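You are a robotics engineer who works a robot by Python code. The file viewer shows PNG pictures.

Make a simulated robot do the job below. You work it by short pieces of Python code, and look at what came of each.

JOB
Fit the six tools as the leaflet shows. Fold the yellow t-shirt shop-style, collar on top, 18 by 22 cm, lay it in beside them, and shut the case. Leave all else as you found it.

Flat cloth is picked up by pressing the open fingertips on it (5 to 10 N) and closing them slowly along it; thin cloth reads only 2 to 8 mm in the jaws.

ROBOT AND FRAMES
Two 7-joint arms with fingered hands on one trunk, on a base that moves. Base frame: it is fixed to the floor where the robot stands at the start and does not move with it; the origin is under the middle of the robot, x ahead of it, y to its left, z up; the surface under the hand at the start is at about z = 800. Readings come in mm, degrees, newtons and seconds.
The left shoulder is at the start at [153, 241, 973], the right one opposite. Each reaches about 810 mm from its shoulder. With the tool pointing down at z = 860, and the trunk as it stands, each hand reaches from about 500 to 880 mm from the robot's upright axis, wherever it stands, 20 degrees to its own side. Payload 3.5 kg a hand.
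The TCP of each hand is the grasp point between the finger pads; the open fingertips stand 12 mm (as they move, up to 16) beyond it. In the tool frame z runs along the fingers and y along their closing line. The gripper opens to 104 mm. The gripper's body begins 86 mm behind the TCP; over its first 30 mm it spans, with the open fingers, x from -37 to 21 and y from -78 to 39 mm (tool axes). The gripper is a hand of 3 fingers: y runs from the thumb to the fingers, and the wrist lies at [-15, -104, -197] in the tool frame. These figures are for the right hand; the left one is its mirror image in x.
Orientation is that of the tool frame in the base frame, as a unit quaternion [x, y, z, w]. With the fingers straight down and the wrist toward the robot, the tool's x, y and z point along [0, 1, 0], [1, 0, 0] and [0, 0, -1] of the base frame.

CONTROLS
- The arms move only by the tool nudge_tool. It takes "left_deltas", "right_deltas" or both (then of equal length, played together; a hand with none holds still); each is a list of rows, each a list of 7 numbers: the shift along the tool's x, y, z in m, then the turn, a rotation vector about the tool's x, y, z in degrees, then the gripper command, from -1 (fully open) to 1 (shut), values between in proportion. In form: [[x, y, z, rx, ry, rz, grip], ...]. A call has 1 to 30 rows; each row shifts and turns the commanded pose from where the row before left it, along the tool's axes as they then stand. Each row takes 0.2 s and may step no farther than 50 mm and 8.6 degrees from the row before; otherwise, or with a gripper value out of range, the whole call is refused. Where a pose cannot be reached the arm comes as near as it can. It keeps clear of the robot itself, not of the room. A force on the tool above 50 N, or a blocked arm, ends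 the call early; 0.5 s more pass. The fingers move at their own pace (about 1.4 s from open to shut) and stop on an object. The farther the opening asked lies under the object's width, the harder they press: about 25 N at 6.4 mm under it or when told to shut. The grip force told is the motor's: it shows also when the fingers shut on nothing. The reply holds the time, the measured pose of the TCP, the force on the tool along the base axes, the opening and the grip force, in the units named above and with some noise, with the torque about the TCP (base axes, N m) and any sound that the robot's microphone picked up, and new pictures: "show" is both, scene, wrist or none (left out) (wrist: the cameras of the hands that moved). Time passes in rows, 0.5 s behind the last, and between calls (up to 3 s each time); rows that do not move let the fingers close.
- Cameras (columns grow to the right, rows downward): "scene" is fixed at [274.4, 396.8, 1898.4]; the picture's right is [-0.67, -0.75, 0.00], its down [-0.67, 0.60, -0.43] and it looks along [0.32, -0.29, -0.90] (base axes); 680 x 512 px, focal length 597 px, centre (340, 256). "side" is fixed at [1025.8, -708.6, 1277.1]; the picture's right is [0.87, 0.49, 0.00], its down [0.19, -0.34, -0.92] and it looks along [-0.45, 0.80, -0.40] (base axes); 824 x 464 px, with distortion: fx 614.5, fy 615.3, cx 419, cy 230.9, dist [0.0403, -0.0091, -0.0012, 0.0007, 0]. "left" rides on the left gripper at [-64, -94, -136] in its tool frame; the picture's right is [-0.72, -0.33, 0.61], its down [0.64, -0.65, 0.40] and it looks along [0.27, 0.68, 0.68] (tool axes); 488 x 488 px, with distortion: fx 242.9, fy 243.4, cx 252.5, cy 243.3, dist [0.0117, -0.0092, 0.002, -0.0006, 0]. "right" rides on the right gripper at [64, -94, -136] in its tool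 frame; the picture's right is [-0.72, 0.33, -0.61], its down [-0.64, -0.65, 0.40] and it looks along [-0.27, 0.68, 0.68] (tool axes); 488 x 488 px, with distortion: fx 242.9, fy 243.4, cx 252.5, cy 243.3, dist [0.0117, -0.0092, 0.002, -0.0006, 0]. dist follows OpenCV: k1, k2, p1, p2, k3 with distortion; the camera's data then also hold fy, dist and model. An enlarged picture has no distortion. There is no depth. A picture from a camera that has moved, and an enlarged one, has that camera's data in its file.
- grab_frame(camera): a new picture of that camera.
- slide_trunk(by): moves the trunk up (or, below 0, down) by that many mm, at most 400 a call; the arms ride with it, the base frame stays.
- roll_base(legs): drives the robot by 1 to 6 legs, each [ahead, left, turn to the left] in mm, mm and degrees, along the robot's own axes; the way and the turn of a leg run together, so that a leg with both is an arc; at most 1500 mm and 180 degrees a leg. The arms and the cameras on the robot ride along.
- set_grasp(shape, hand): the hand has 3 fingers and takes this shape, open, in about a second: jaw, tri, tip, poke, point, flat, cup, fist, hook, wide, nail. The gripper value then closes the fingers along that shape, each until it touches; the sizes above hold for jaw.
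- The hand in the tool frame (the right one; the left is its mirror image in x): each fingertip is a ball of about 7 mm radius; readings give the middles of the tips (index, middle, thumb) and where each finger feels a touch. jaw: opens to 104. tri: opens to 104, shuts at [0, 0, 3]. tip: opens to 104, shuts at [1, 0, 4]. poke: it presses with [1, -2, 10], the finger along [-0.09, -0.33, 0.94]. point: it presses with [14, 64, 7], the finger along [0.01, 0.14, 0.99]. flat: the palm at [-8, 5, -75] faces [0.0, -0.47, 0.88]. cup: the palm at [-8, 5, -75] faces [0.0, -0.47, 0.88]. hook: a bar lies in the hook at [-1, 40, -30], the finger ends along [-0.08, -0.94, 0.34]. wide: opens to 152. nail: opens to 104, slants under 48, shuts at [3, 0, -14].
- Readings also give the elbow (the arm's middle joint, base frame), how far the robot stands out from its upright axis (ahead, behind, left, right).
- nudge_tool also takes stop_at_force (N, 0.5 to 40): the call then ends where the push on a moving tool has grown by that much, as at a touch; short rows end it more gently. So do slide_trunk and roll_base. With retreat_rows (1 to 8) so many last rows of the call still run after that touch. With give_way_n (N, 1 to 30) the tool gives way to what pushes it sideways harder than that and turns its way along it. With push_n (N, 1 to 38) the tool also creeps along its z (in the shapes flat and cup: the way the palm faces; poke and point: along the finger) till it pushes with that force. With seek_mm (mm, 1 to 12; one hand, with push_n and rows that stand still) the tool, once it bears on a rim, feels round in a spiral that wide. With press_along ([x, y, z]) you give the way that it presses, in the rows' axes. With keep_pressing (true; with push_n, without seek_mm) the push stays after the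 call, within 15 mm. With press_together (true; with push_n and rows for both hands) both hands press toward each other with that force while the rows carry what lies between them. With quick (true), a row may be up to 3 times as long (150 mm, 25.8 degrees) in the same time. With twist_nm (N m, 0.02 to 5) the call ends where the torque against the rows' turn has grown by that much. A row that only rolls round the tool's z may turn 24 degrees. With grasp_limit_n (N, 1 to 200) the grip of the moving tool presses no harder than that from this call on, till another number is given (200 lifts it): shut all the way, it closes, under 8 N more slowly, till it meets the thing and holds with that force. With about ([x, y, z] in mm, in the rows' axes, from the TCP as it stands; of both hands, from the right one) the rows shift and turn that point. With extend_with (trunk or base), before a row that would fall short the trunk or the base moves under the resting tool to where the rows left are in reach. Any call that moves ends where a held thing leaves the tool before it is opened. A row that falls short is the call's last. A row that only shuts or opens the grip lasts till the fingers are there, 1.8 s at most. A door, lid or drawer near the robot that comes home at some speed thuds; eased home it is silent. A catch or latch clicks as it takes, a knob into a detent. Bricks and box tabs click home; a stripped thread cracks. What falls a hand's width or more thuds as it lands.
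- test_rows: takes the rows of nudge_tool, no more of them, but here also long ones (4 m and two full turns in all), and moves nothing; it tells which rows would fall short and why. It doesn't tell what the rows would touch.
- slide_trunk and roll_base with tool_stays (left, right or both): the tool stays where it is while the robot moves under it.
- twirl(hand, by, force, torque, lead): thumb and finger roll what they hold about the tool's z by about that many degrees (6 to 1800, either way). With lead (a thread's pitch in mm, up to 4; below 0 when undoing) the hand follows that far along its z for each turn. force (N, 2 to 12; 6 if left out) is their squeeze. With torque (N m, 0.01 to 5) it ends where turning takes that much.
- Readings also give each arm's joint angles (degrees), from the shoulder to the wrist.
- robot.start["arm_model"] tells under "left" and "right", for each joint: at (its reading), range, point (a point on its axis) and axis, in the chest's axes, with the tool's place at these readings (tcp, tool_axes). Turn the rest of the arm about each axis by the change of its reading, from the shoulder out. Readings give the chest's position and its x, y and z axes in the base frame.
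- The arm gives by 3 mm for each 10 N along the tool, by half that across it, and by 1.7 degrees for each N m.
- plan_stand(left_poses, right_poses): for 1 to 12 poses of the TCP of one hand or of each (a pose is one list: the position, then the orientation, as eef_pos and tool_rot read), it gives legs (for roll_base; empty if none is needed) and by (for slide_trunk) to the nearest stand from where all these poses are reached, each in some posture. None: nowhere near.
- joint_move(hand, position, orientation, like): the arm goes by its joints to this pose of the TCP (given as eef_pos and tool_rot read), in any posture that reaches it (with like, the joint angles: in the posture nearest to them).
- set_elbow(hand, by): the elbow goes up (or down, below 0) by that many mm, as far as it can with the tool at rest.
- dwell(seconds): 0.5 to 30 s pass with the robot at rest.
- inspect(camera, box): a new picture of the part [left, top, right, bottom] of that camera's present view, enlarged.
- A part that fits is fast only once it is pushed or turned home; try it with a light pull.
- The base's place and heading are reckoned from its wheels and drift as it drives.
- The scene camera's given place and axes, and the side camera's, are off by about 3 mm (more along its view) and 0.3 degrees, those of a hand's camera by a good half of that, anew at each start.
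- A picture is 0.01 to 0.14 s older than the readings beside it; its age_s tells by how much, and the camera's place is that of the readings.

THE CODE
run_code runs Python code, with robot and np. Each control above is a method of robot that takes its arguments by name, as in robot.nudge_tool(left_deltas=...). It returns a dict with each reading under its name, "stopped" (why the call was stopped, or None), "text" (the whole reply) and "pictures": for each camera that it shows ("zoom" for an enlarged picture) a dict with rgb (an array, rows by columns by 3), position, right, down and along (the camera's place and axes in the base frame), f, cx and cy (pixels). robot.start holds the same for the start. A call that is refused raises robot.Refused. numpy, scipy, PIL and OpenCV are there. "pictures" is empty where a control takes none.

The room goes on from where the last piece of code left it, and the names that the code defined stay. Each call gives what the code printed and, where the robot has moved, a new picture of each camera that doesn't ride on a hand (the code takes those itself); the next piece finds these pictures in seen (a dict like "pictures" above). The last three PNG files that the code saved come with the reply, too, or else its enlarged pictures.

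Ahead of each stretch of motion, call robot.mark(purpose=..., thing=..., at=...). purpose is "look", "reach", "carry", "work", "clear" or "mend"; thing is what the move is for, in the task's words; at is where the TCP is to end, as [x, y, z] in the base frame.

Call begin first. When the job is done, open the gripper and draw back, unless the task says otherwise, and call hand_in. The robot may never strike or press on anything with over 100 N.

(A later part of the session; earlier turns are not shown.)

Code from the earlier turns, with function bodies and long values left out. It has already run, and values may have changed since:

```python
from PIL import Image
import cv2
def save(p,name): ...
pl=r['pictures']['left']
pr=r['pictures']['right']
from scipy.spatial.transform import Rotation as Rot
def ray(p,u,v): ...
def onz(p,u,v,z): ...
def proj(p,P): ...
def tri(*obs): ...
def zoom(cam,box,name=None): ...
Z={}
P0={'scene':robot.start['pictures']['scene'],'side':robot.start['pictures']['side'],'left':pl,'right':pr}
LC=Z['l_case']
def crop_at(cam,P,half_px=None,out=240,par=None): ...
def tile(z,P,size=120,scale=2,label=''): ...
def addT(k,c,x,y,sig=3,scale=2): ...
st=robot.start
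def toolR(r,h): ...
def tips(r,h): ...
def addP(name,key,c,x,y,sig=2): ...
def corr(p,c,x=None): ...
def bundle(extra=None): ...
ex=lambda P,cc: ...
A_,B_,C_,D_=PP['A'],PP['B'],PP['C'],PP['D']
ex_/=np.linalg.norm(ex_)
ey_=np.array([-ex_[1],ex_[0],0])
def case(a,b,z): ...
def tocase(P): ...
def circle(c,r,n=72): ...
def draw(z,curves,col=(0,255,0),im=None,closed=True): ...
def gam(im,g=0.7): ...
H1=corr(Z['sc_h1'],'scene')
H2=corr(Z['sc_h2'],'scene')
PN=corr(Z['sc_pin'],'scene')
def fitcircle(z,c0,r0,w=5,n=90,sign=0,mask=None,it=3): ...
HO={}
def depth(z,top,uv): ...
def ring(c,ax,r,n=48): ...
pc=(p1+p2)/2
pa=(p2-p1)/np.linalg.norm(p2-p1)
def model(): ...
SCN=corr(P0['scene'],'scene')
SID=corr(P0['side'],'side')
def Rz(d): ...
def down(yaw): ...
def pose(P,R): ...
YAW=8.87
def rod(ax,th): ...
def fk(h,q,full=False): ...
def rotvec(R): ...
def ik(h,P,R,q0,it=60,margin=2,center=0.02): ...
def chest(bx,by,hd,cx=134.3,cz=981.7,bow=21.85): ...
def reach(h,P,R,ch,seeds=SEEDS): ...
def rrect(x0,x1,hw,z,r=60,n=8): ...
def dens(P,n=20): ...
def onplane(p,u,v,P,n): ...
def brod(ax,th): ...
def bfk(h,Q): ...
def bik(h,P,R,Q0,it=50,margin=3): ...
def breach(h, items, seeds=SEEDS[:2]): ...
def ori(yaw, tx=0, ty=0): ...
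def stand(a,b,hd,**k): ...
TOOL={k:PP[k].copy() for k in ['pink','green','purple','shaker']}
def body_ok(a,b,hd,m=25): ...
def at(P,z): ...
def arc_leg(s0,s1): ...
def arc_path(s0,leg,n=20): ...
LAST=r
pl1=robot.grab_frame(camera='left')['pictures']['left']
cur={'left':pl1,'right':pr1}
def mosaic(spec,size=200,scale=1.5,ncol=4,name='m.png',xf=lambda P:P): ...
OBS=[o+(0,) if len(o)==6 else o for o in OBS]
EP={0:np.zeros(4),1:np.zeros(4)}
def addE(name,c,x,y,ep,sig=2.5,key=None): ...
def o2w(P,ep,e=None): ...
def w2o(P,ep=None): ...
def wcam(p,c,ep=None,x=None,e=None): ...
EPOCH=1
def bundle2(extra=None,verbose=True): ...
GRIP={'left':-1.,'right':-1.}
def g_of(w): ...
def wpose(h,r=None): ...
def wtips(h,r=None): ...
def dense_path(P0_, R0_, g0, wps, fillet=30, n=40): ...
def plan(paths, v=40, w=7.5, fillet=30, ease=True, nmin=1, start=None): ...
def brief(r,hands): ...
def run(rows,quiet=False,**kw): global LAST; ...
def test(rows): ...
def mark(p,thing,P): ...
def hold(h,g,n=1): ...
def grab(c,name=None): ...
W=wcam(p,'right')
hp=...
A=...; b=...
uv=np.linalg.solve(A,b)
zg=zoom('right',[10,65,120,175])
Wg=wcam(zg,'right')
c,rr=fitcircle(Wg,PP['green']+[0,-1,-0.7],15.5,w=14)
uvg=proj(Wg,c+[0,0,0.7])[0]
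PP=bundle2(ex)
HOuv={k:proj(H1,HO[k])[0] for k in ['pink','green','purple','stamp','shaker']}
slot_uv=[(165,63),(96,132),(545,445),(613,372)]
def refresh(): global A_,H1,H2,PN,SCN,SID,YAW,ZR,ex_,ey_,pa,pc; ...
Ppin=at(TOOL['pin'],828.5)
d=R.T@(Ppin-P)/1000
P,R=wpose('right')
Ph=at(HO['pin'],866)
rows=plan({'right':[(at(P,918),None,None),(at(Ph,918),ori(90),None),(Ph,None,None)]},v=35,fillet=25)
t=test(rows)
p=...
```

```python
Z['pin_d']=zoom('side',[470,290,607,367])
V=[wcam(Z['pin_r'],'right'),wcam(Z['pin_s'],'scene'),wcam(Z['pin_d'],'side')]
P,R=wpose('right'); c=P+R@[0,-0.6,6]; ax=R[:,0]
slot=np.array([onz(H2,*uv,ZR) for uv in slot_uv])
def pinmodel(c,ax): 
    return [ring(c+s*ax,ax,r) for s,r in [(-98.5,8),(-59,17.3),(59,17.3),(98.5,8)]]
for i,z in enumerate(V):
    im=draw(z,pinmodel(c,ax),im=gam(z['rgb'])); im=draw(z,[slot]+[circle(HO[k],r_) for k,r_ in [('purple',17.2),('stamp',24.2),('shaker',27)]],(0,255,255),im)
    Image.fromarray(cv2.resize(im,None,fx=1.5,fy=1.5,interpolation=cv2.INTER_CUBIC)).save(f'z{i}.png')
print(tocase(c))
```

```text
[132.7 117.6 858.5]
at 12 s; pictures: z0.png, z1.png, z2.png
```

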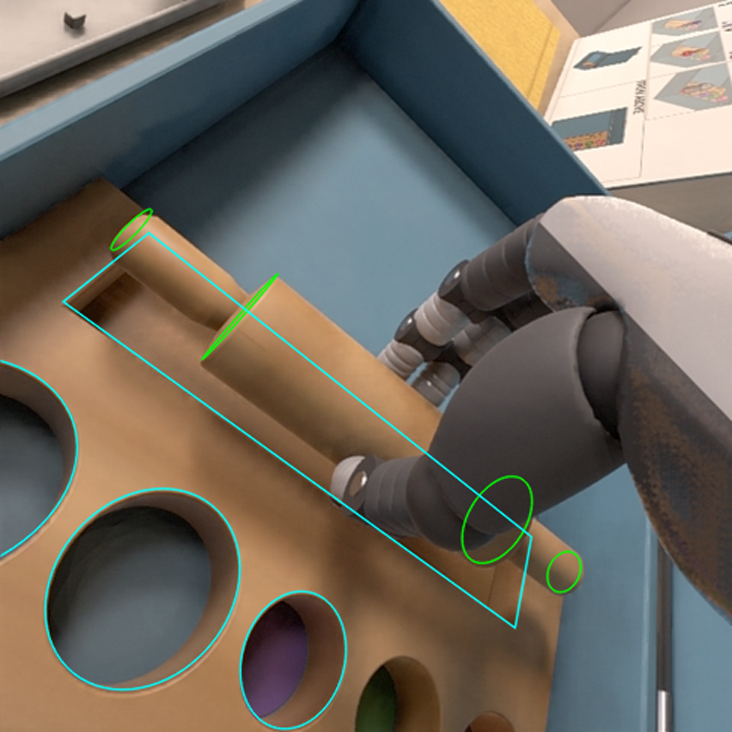

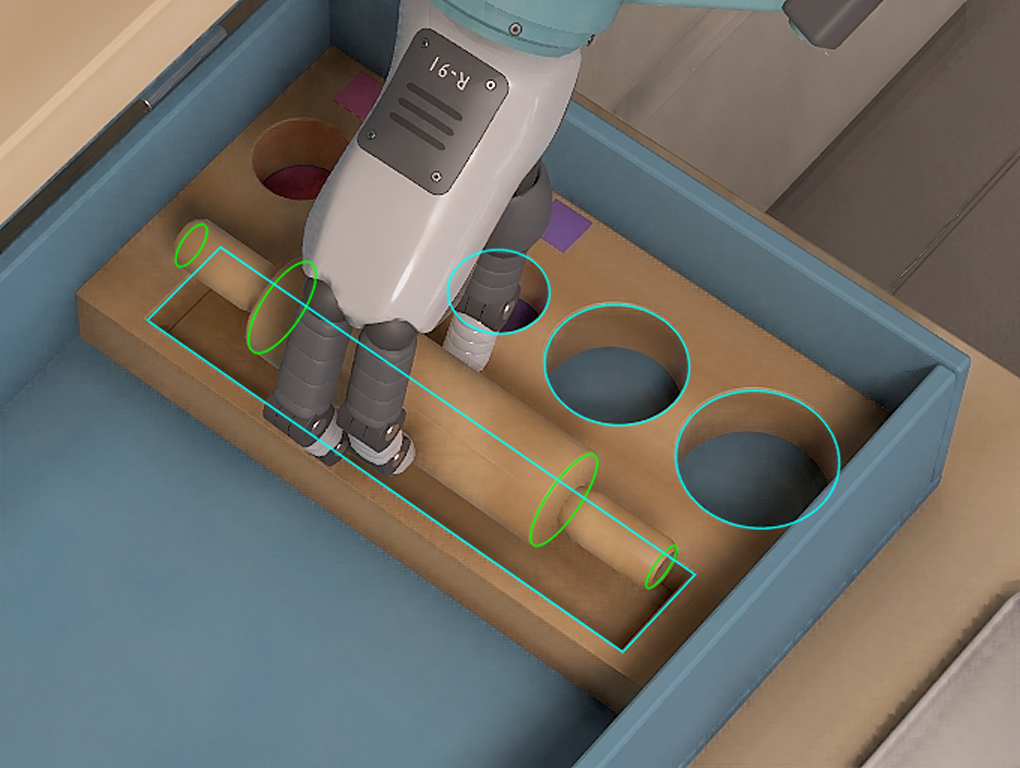

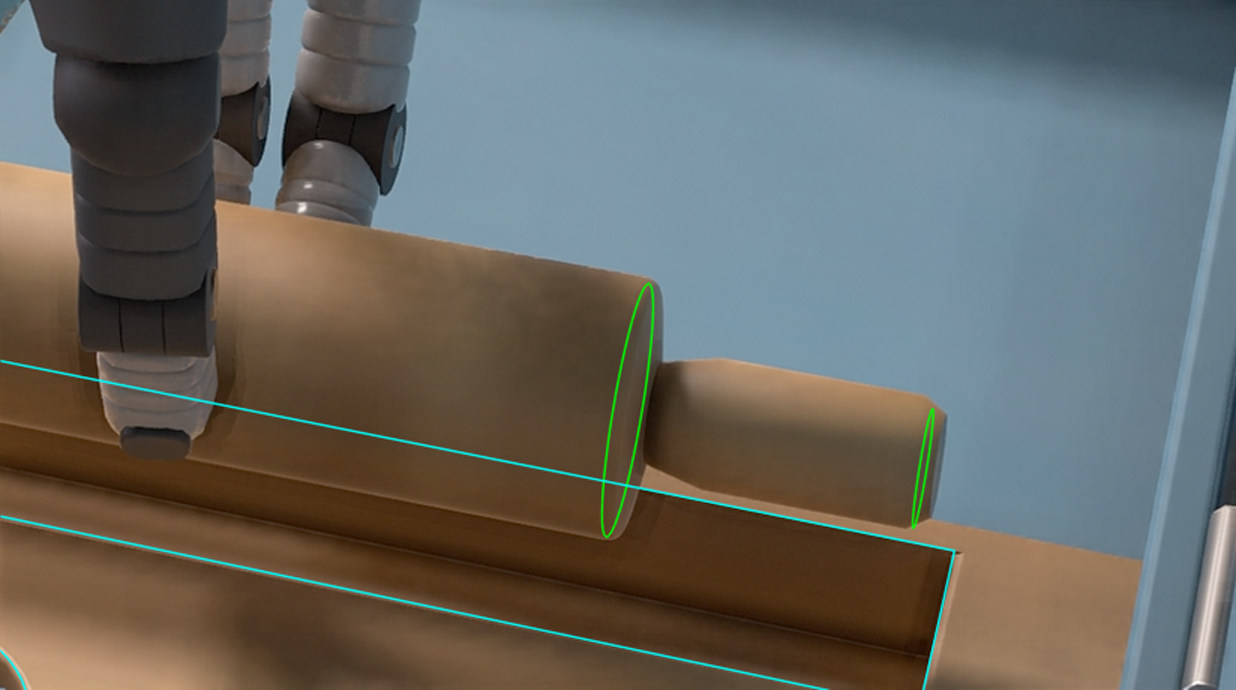

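```python
P,R=wpose('right'); Pt=at(P+0.5*ex_+0.4*ey_,840)
mark('carry','rolling pin',Pt)
rows=plan({'right':[(at(Pt,855),None,None),(Pt,None,None)]},v=7,ease=False)
r=run(rows,stop_at_force=4)
Z['pin_s']=zoom('scene',[285,100,445,220],'z1.png'); z=zoom('right',[60,100,400,440],'z0.png')
```

```text
rows 4
right W [781.5 -87.6 847.7] case [133.6 119.8 847.7] yaw 89.9 z [-0.004 -0.002 -1.   ] F [0.1, -0.3, 0.4] T [0.06, -0.01, 0.01] w 27.8 gf 14.8 
   tips [[5.6, 21.0, 4.7], [-11.2, 22.0, 3.7], [0.7, -23.2, 2.7]] q [119.8, 43.3, -88.9, 72.5, 99.1, -61.4, -9.0] elb [  79.7 -253.3 1004.3]
  t 13.8 stopped: stopped in row 4 (right hand): the force on the tool changed by as much as was asked; the commanded pose now lies on the row's line, as far along as the tool got ['right_touch: [[6.6, 17.0, 4.7], [-10.0, 16.9, 6.7], [-0.8, -17.8, 4.1]]', "right joints allow a turn about the tool's z of: [130.0, -40.0]", "stopped in row 4 (right hand): the force on the tool changed by as much as was asked; the commanded pose now lies on the row's line, as far along as the tool got"]
at 14 s; pictures: scene, side, z1.png, z0.png
```

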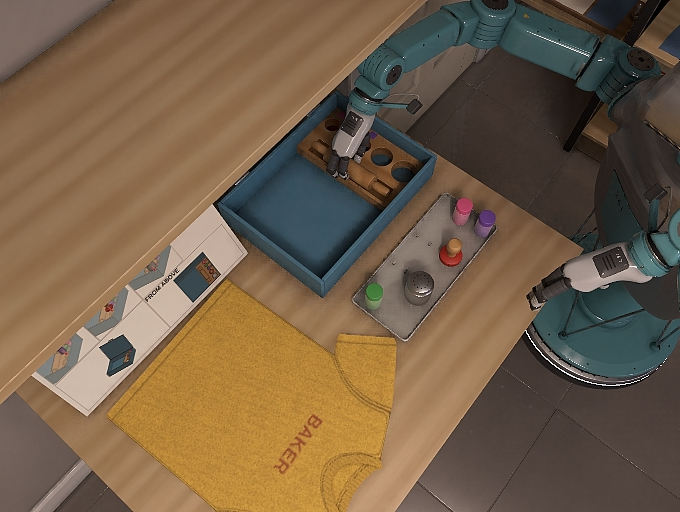

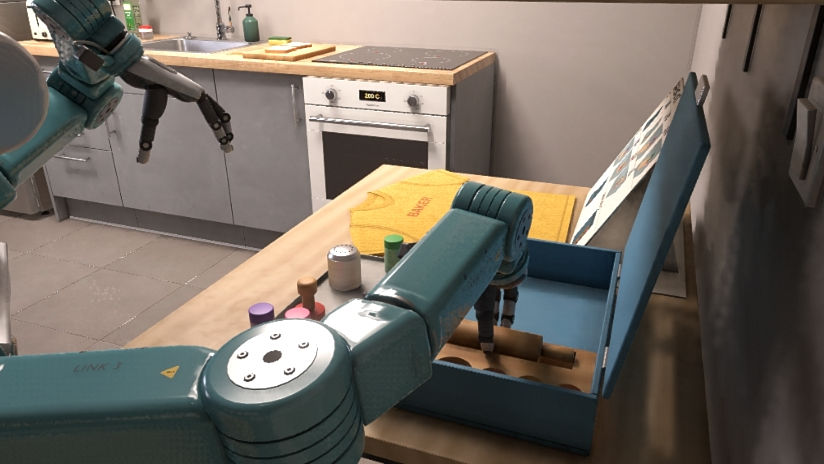

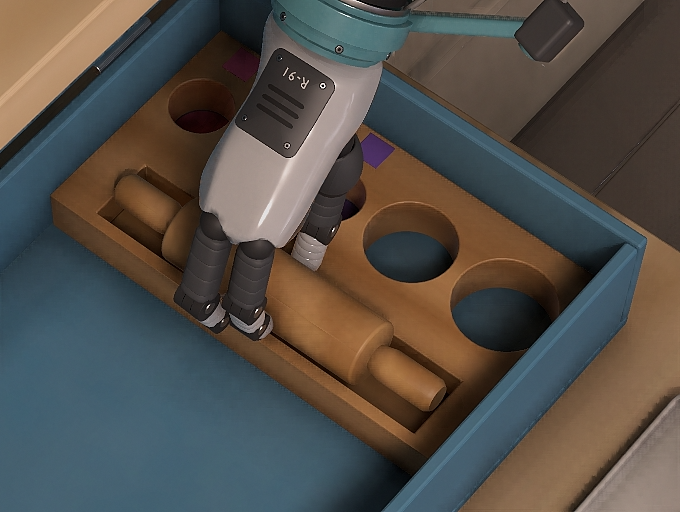

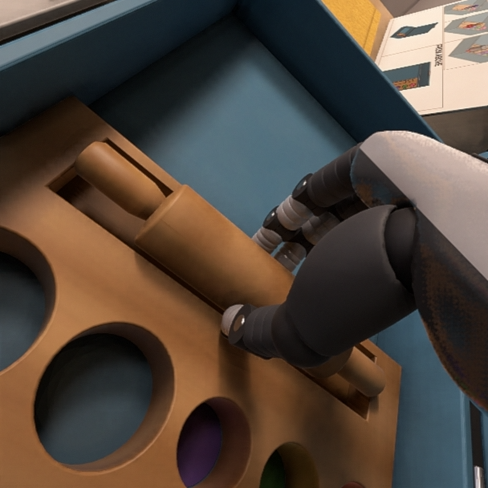

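```python
P,R=wpose('right')
mark('carry','rolling pin',P)
d=R.T@(-1.2*ey_)/1000
r=run({'right_deltas':[[float(d[0]),float(d[1]),0,0,0,0,g_of(42)],[0,0,0,0,0,0,g_of(42)]]})
Z['pin_s']=zoom('scene',[285,100,445,220]); Z['pin_r']=zoom('right',[60,100,400,440]); Z['pin_d']=zoom('side',[470,290,607,367])
V=[wcam(Z['pin_r'],'right'),wcam(Z['pin_s'],'scene'),wcam(Z['pin_d'],'side')]
for i,z in enumerate(V):
    im=draw(z,pinmodel(at(HO['pin'],830.8),ex_),im=gam(z['rgb'])); Image.fromarray(im).save(f'z{i}.png')
```

```text
rows 2
right W [781.  -88.7 846.4] case [132.9 118.8 846.4] yaw 89.9 z [-0.004 -0.002 -1.   ] F [-0.1, 0.3, 0.0] T [0.06, -0.03, -0.02] w 37.0 gf 0.1 
   tips [[5.9, 26.3, 3.5], [-11.2, 26.0, 3.3], [0.1, -28.3, 2.5]] q [119.9, 43.6, -88.9, 72.9, 99.0, -61.5, -8.9] elb [  81.6 -253.8 1005.3]
  t 14.7 stopped: None ['right_touch: [-, [-7.0, 25.1, 11.9], -]', "right joints allow a turn about the tool's z of: [130.0, -40.0]"]
at 15 s; pictures: scene, side, z0.png, z1.png, z2.png
```

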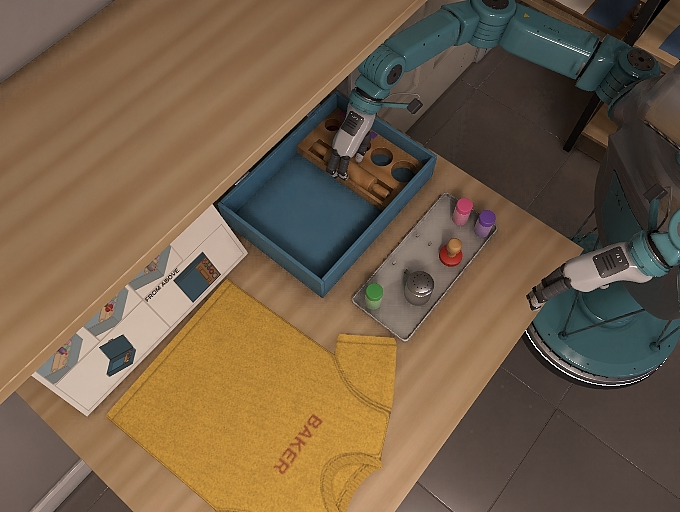

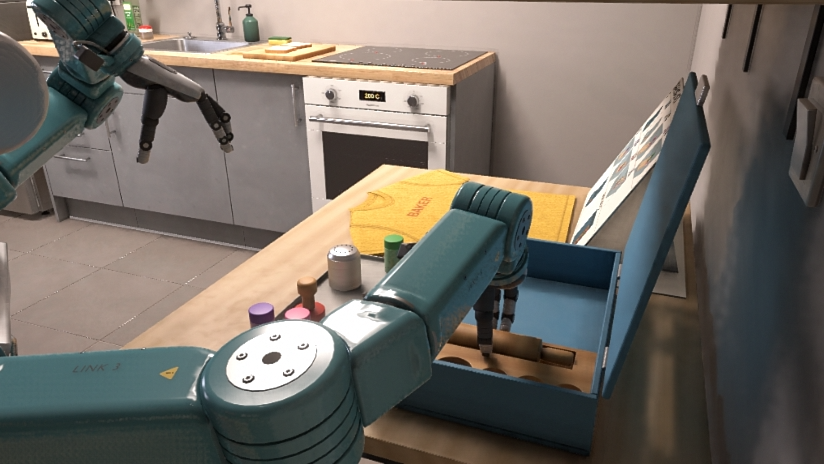

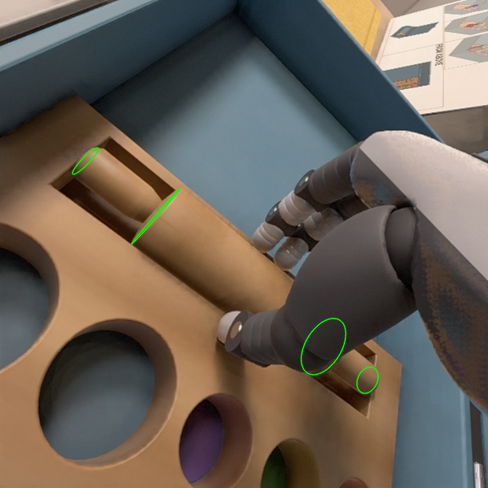

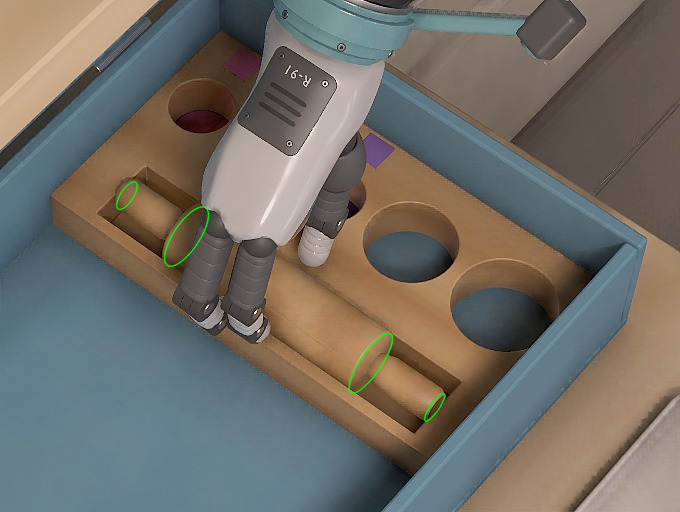

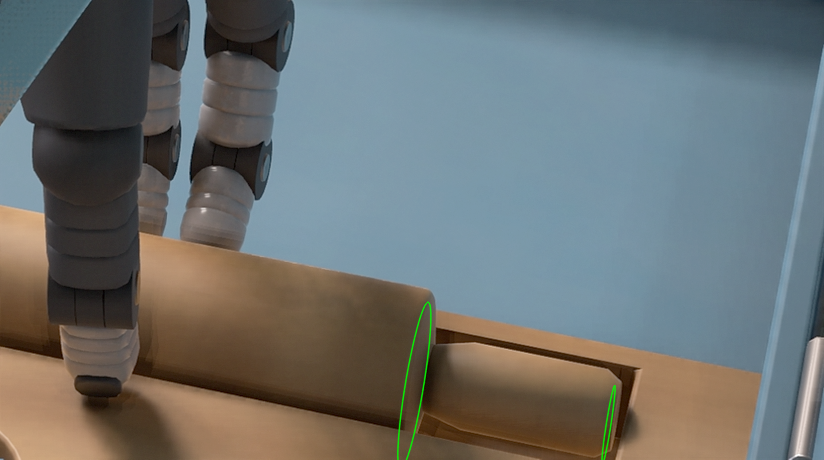

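```python
P,R=wpose('right'); Pp=at(HO['pin'],868)
mark('work','rolling pin',at(Pp,858))
r=run(plan({'right':[(at(Pp,862),None,g_of(42)),(Pp,None,g_of(8))]},v=15,fillet=3))
r=run({'right_deltas':[[0,0,0.003,0,0,0,g_of(8)]]*6},stop_at_force=12)
Z['pin_d2']=zoom('side',[470,290,607,367]); z=wcam(Z['pin_d2'],'side')
Image.fromarray(draw(z,pinmodel(at(HO['pin'],830.8),ex_),im=gam(z['rgb']))).save('z0.png')
```

```text
rows 5
right W [782.5 -90.9 868.4] case [134.  116.4 868.4] yaw 89.9 z [-0.004 -0.002 -1.   ] F [0.4, 0.4, -0.2] T [-0.01, -0.01, 0.01] w 7.5 gf 0.1 
   tips [[6.2, 9.1, 4.2], [-10.8, 10.0, 3.6], [1.7, -9.0, 2.0]] q [121.7, 43.0, -87.7, 71.4, 99.7, -64.3, -9.2] elb [  79.5 -251.7 1014.2]
  t 17.1 stopped: None ["right joints allow a turn about the tool's z of: [130.0, -40.0]"]
rows 6
right W [782.9 -87.4 861.8] case [135.  119.8 861.8] yaw 89.7 z [-0.001  0.012 -1.   ] F [-0.5, 0.9, 3.8] T [0.05, -0.03, 0.0] w 6.4 gf 0.0 
   tips [[6.0, 10.9, 4.1], [-10.4, 11.1, 4.9], [-0.3, -12.2, 2.8]] q [120.4, 43.6, -87.0, 72.5, 98.8, -62.9, -9.0] elb [  80.7 -257.9 1006.8]
  t 19.1 stopped: stopped in row 6 (right hand): the force on the tool changed by as much as was asked; the commanded pose now lies on the row's line, as far along as the tool got ['right_touch: [-, [-9.8, 9.1, 11.5], -]', "right joints allow a turn about the tool's z of: [130.0, -40.0]", "stopped in row 6 (right hand): the force on the tool changed by as much as was asked; the commanded pose now lies on the row's line, as far along as the tool got"]
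at 19 s; pictures: scene, side, z0.png
```

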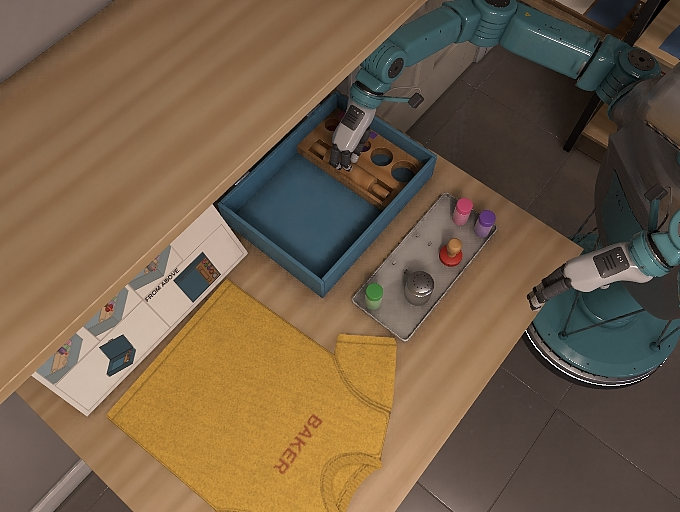

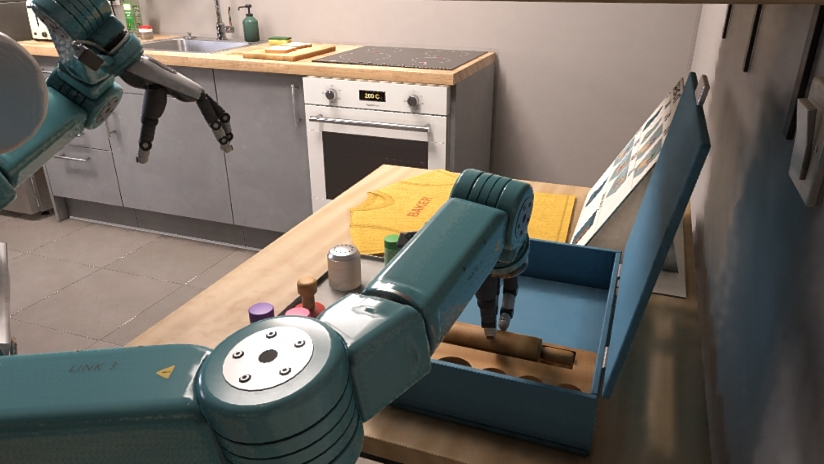

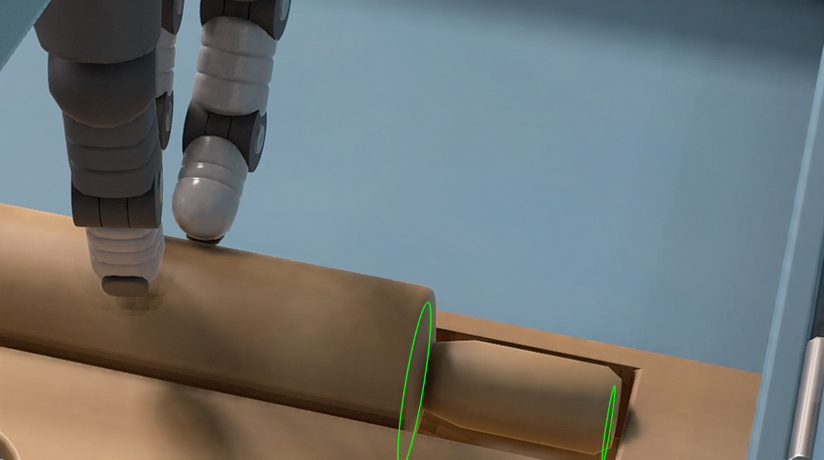

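```python
zd=wcam(Z['pin_d2'],'side'); Z['pin_r']=zoom('right',[60,100,400,440]); Z['pin_s']=zoom('scene',[285,100,445,220])
zr=wcam(Z['pin_r'],'right'); zs=wcam(Z['pin_s'],'scene')
top=onz(zd,958/1.5,552/1.5,ZR); print(tocase(top),'floor',depth(zd,top,(932/1.5,657/1.5)), 'scene:',depth(H2,onz(H2,165,63,ZR),(165,96)),depth(H2,onz(H2,613,372,ZR),(593,388)))
for k,z_ in enumerate([zd,zr,zs]):
    Image.fromarray(cv2.resize(draw(z_,pinmodel(at(HO['pin']+0.3*ey_+0.8*ex_,833.3),ex_),im=gam(z_['rgb'])),None,fx=1.5,fy=1.5)).save(f'z{k}.png')
def measure_cap(k,r0=15.7,dz=-0.7):
    z_=wcam(crop_at('scene',TOOL[k]),'scene'); c,rr=fitcircle(z_,TOOL[k]+[0,0,dz],r0,w=12); c,rr=fitcircle(z_,c,rr,w=4); return c-[0,0,dz],rr
for k in ['pink','green','purple']:
    c,rr=measure_cap(k); print(k,(c-TOOL[k]).round(1),round(rr,1))
```

```text
[235.8 136.6 833.3] floor (np.float64(815.6), np.float64(8.6)) scene: (np.float64(813.4), np.float64(1.8)) (np.float64(821.0), np.float64(17.4))
pink [-2.  -0.8  0. ] 15.7
green [-1.7  0.   0. ] 15.7
purple [-2.5 -0.7  0. ] 15.6
at 19 s; pictures: z0.png, z1.png, z2.png
```

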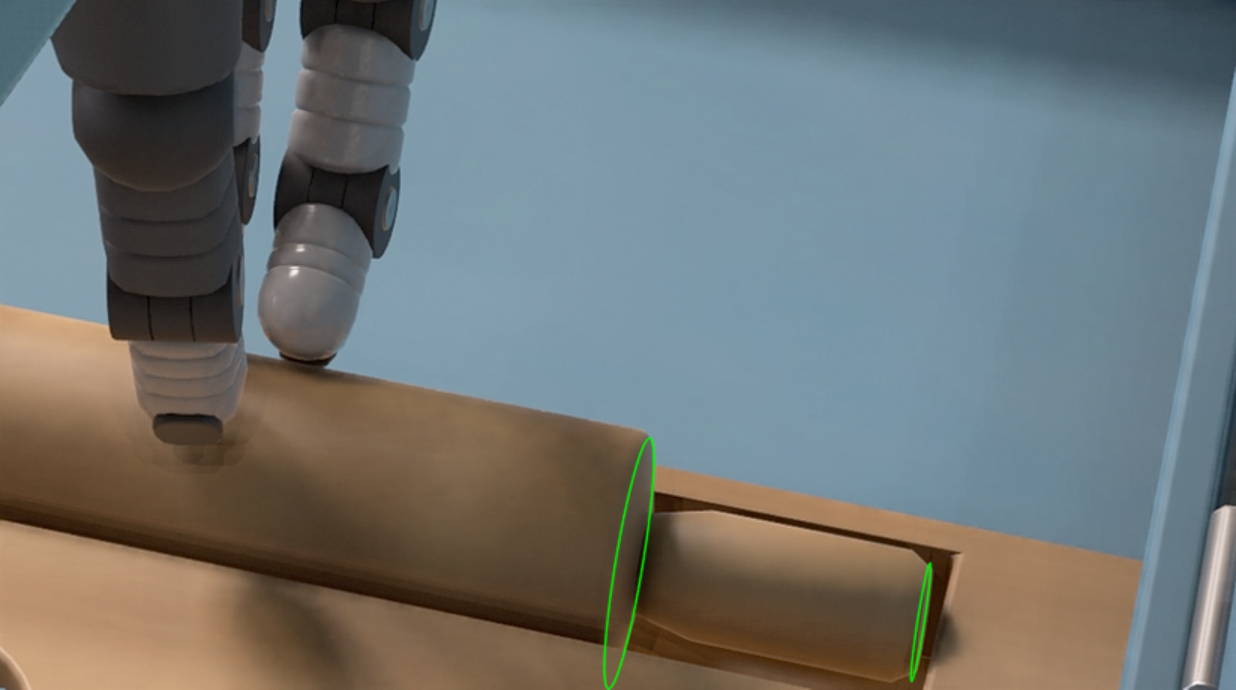

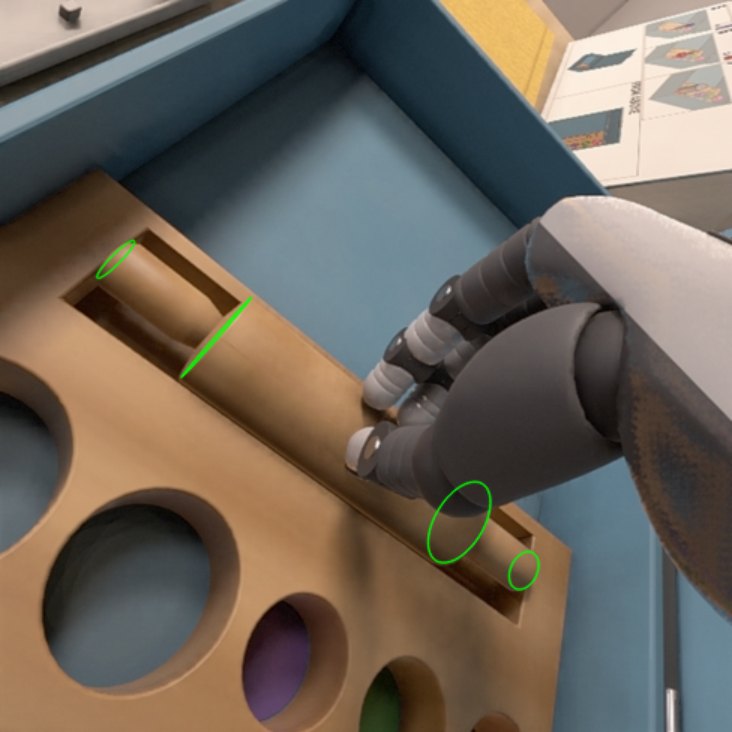

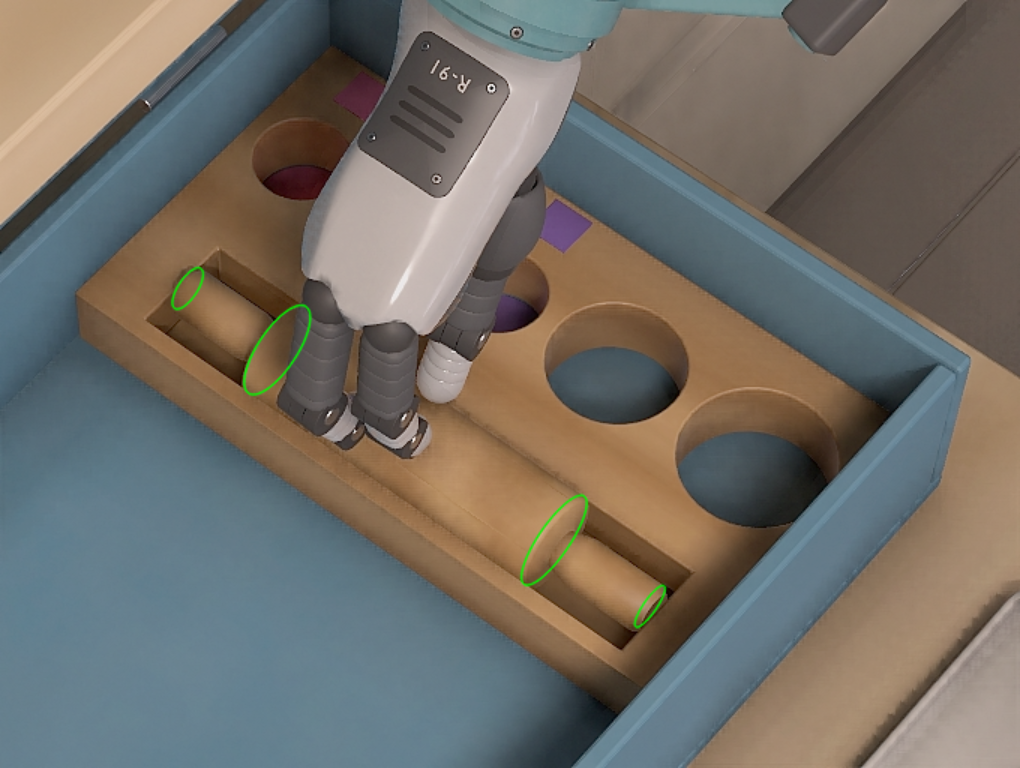

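```python
for k in ['pink','green','purple']: TOOL[k]=measure_cap(k)[0]
Rfree=ori(89.9)@Rot.from_rotvec([0,0,0]).as_matrix()
def grasp_pose(k,R,zt,off=(-2,0.5,3.5)): return at(TOOL[k],zt)-R@np.array(off)
Rj=ori(90,0,10); Pg=grasp_pose('pink',Rj,855)
P,R=wpose('right')
rows=plan({'right':[(at(P,915),None,g_of(20)),(at(Pg,915),Rj,g_of(56)),(at(Pg,885),None,None)]},v=40,fillet=30,start={'right':(P-2*ey_,Rfree)})
t=test(rows)
if 'every row' in t['text']:
    mark('reach','pink sprinkle jar',Pg)
    r=run(rows); print('err',(wpose('right')[0]-at(Pg,885)).round(1))
    rows=plan({'right':[(Pg,Rj,None)]},v=14); t=test(rows)
    if 'every row' in t['text']:
        r=run(rows); print('err',(wpose('right')[0]-Pg).round(1))
    p=grab('right','r.png')
```

```text
test 10 rows: every row is in reach
right fingertips at the last pose, as now bent (base frame): [[537.0, -180.0, 878.0], [553.0, -177.0, 880.0], [546.0, -201.0, 880.0]]
rows 10
right W [ 551.1 -190.2  882.3] case [-109.9   53.9  882.3] yaw 89.8 z [ 0.17  -0.006 -0.986] F [0.0, 0.4, -0.4] T [-0.06, 0.04, 0.01] w 54.2 gf 0.0 
   tips [[6.4, 33.6, 3.4], [-10.8, 34.6, 4.8], [0.6, -36.4, 2.6]] q [136.5, 40.1, -91.4, 128.0, 78.4, -73.8, 52.2] elb [  64.8 -251.  1068.4]
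  t 21.5 stopped: None ["right joints allow a turn about the tool's z of: [160.0, -200.0]"]
err [-0.1  1.3 -2.7]
test 4 rows: every row is in reach
right fingertips at the last pose, as now bent (base frame): [[533.0, -158.0, 854.0], [549.0, -154.0, 857.0], [550.0, -226.0, 856.0]]
rows 4
right W [ 550.6 -193.5  859.8] case [-110.9   50.7  859.8] yaw 90.4 z [ 0.176  0.005 -0.984] F [0.5, -1.3, 0.3] T [0.01, 0.02, 0.03] w 54.1 gf 0.0 
   tips [[6.4, 33.6, 3.4], [-10.8, 34.6, 4.8], [0.6, -36.4, 2.6]] q [133.6, 40.7, -93.1, 130.4, 73.4, -72.6, 54.0] elb [  69.8 -249.6 1054.6]
  t 22.7 stopped: None ["right joints allow a turn about the tool's z of: [160.0, -210.0]"]
err [-0.6 -2.   1.7]
at 23 s; pictures: scene, side, r.png
```

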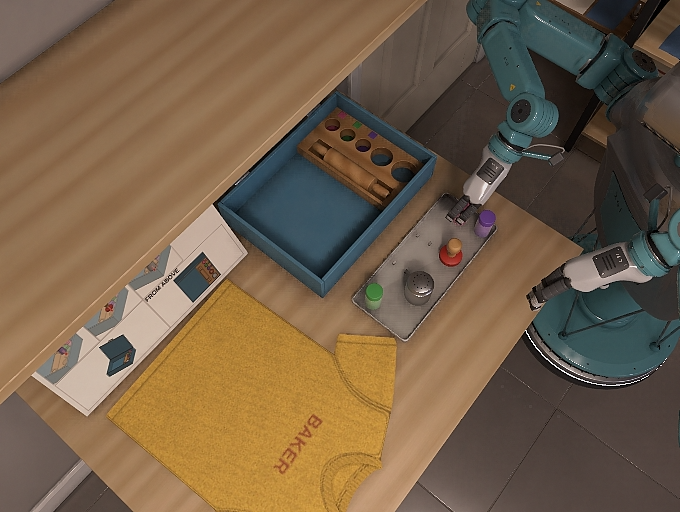

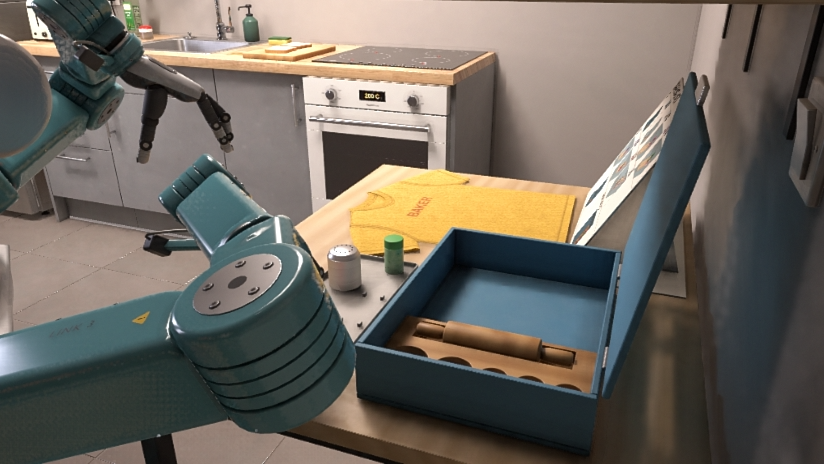

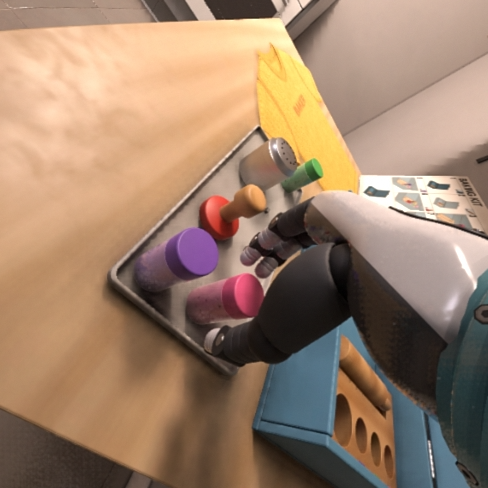

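```python
g_=robot.grab_frame(camera='right'); print(g_.keys()); print(g_['text'])
pp=g_['pictures']['right']
def pose_from_cam(pp,h='right'):
    sx=1 if h=='right' else -1
    M=np.stack([pp['right'],pp['down'],pp['along']],1)
    return M,np.array(pp['position'])
M,c_=pose_from_cam(pp); print(c_, np.array(LAST['right_eef_pos'])+toolR(LAST,'right')@[64,-94,-136])
Mt0=toolR(st,'right').T@np.stack([pr['right'],pr['down'],pr['along']],1); ct0=toolR(st,'right').T@(np.array(pr['position'])-st['right_eef_pos']); print(Mt0.round(4),ct0)
Mt1=toolR(st,'left').T@np.stack([pl['right'],pl['down'],pl['along']],1); ct1=toolR(st,'left').T@(np.array(pl['position'])-st['left_eef_pos']); print(Mt1.round(4),ct1)
```

```text
dict_keys(['stopped', 'text', 'taken', 'pictures'])
taken
[ 473.4 -297.4  980.2] [ 473.23399271 -298.00924248  981.95902133]
[[-0.719  -0.6416 -0.2672]
 [ 0.3265 -0.6511  0.6852]
 [-0.6135  0.4054  0.6776]] [  63.4  -94.4 -135.9]
[[-0.7192  0.64    0.2704]
 [-0.3254 -0.654   0.6829]
 [ 0.6139  0.4032  0.6786]] [ -64.73421102  -94.90859773 -134.7       ]
at 23 s; pictures: none, as the robot has not moved
```

```python
Mr=(Mt0+np.diag([-1,1,1])@Mt1@np.diag([-1,1,1]))/2; U,_,Vt=np.linalg.svd(Mr); Mr=U@Vt
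MT={'right':Mr,'left':np.diag([-1,1,1])@Mr@np.diag([-1,1,1])}; CT={'right':np.array([63.9,-94.4,-135.7]),'left':np.array([-63.9,-94.4,-135.7])}
def settled(h):
    pp=robot.grab_frame(camera=h)['pictures'][h]; cur[h]=pp
    M=np.stack([pp['right'],pp['down'],pp['along']],1); U,_,Vt=np.linalg.svd(M@MT[h].T); R=U@Vt
    return o2w(np.array(pp['position'])-R@CT[h],EPOCH),Rz(EP[EPOCH][3])@R
for i in range(3):
    P,R=settled('right'); print((P-Pg).round(1),np.degrees(rotvec(R@Rj.T)).round(2))
P,R=settled('left'); print(P-wpose('left')[0],np.degrees(rotvec(R@wpose('left')[1].T)).round(2))
```

```text
[-0.1 -1.4  0.2] [ 0.17 -0.21  0.18]
[-0.1 -1.4  0.2] [ 0.17 -0.21  0.18]
[-0.1 -1.4  0.2] [ 0.17 -0.21  0.18]
[-0.32613808 -0.11424135  1.52985272] [-0.01  0.16 -0.05]
at 23 s; pictures: none, as the robot has not moved
```

```python
print(pl1['position'],cur['left']['position'])
def plan_s(paths,**k): return plan(paths,start={h:settled(h) for h in paths},**k)
P,R=settled('right'); d=R.T@(Pg-P)/1000
mark('reach','pink sprinkle jar',Pg)
r=run({'right_deltas':[[float(d[0]),float(d[1]),0,0,0,0,g_of(40)],[0,0,0,0,0,0,g_of(20)],[0,0,0,0,0,0,g_of(20)]]},grasp_limit_n=12)
Pc,Rc_=settled('right')
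INH=Rc_.T@(TOOL['pink']-Pc); print('jar top in hand',INH.round(1))
zhov=ZR+8+58.7   # jar top when its foot is 8 mm above the rack
Ph=at(HO['pink'],zhov)-Rj@INH
rows=plan_s({'right':[(at(Pc,945),None,None),(at(Ph,945),Rj,None),(Ph,None,None)]},v=38,fillet=25)
t=test(rows)
```

```text
[ 297.5 -219.3 1156.4] [ 297.6 -219.4 1156.3]
rows 3
right W [ 551.1 -192.   859. ] case [-110.2   52.1  859. ] yaw 90.4 z [ 0.176  0.005 -0.984] F [0.3, -0.8, 0.0] T [-0.02, 0.02, 0.02] w 23.9 gf 8.2 
   tips [[6.2, 18.5, 4.2], [-11.2, 18.9, 3.1], [-0.3, -21.4, 2.8]] q [133.5, 40.5, -93.2, 130.1, 73.3, -72.6, 53.9] elb [  70.1 -249.9 1055. ]
  t 24.0 stopped: None ['left_mean force: [-0.01, 0.07, 0.02]', 'right_mean force: [-0.22, 0.23, -0.42]', 'right_touch: [[3.8, 14.2, 3.7], [-8.6, 15.0, 3.8], [-1.4, -14.8, 3.9]]', "right joints allow a turn about the tool's z of: [160.0, -210.0]"]
jar top in hand [-2.6  0.7 -4.5]
test 14 rows: every row is in reach
right fingertips at the last pose, as now bent (base frame): [[876.0, -120.0, 890.0], [892.0, -116.0, 893.0], [888.0, -157.0, 892.0]]
at 24 s; pictures: scene, side
```

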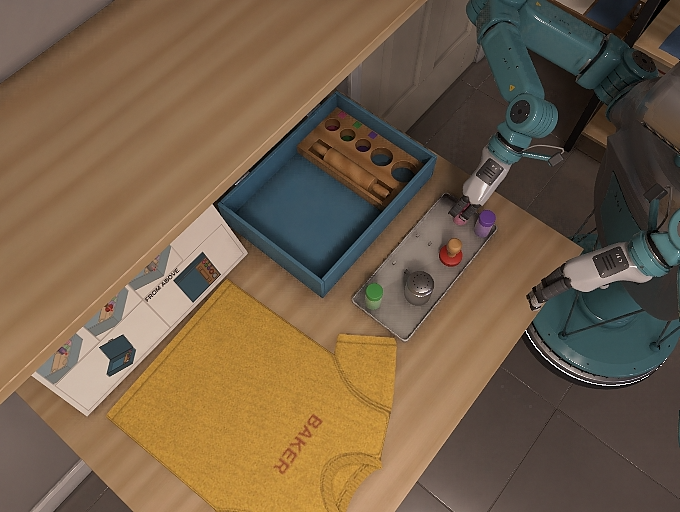

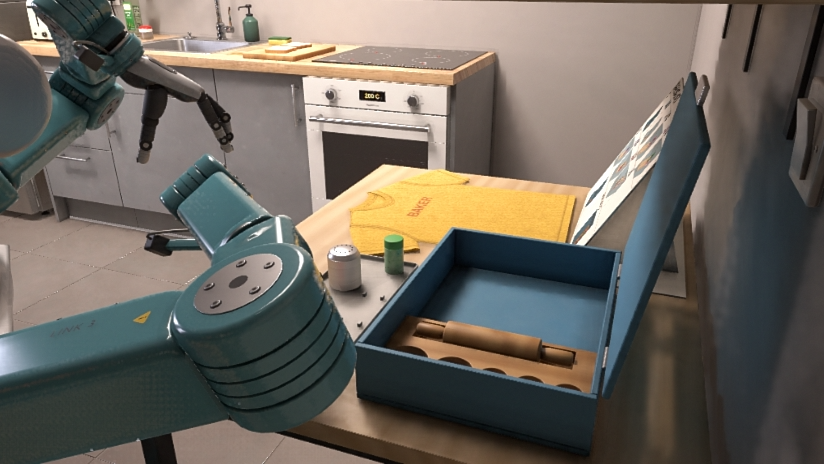

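```python
GRIP['right']=g_of(14)
rows=plan_s({'right':[(at(Pc,942),None,None),(at(Ph,942),Rj,None),(Ph,None,None)]},v=38,fillet=25)
mark('carry','pink sprinkle jar',Ph)
r=run(rows)
DIM={'pink':(15.3,58.7),'green':(15.3,58.7),'purple':(15.3,58.7),'stamp':(22.5,58.7),'shaker':(25.4,61.8)}
HR={'pink':17.2,'green':17.2,'purple':17.2,'stamp':24.2,'shaker':27.1}
def look_held(k,INH,AX):
    P,R=settled('right'); top=P+R@INH; ax=R@AX; r_,h_=DIM[k]; foot=top-h_*ax
    cs=[ring(foot,ax,r_)]+([ring(top-0.7*ax,ax,15.7),ring(top-13.7*ax,ax,15.9)] if k in('pink','green','purple') else [ring(foot+12*ax,ax,r_)] if k=='stamp' else [ring(foot+52*ax,ax,r_)])
    print('foot',tocase(foot),'hole',tocase(HO[k]),'axis',(Rz(-YAW)@ax).round(3))
    out=[]
    for i,c in enumerate(['right','scene','side']):
        if c=='right':
            u,v=proj(wcam(cur['right'],'right'),foot+15*ax)[0]; z=zoom(c,[int(u-75),int(v-75),int(u+75),int(v+75)])
        else: z=crop_at(c,foot+15*ax,par=SCN if c=='scene' else SID)
        z=wcam(z,c); out.append(z)
        im=draw(z,cs,im=gam(z['rgb'])); im=draw(z,[circle(HO[k],HR[k])],(0,255,255),im)
        Image.fromarray(cv2.resize(im,None,fx=1.5,fy=1.5,interpolation=cv2.INTER_CUBIC)).save(f'z{i}.png')
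    return P,R,top,foot,ax,out
AX=Rc_.T@[0,0,1.]
P,R,top,foot,ax,V=look_held('pink',INH,AX)
```

```text
rows 14
right W [ 891.  -140.1  896.1] case [233.7  51.2 896.1] yaw 89.8 z [ 0.172  0.002 -0.985] F [0.6, -0.2, -0.6] T [0.02, -0.02, 0.0] w 24.4 gf 8.7 
   tips [[6.2, 18.5, 4.2], [-11.2, 18.9, 3.1], [-0.3, -21.4, 2.8]] q [124.8, 50.3, -87.3, 65.4, 98.3, -67.0, -25.7] elb [  82.1 -294.1 1017.9]
  t 27.3 stopped: None ['right_touch: [[3.8, 15.0, 4.3], [-9.0, 14.1, 4.3], [-1.5, -14.7, 2.4]]', "right joints allow a turn about the tool's z of: [140.0, -30.0]"]
foot [236.2  50.9 841.3] hole [237.1  52.4 833.3] axis [0.003 0.004 1.   ]
at 27 s; pictures: scene, side, z0.png, z1.png, z2.png
```

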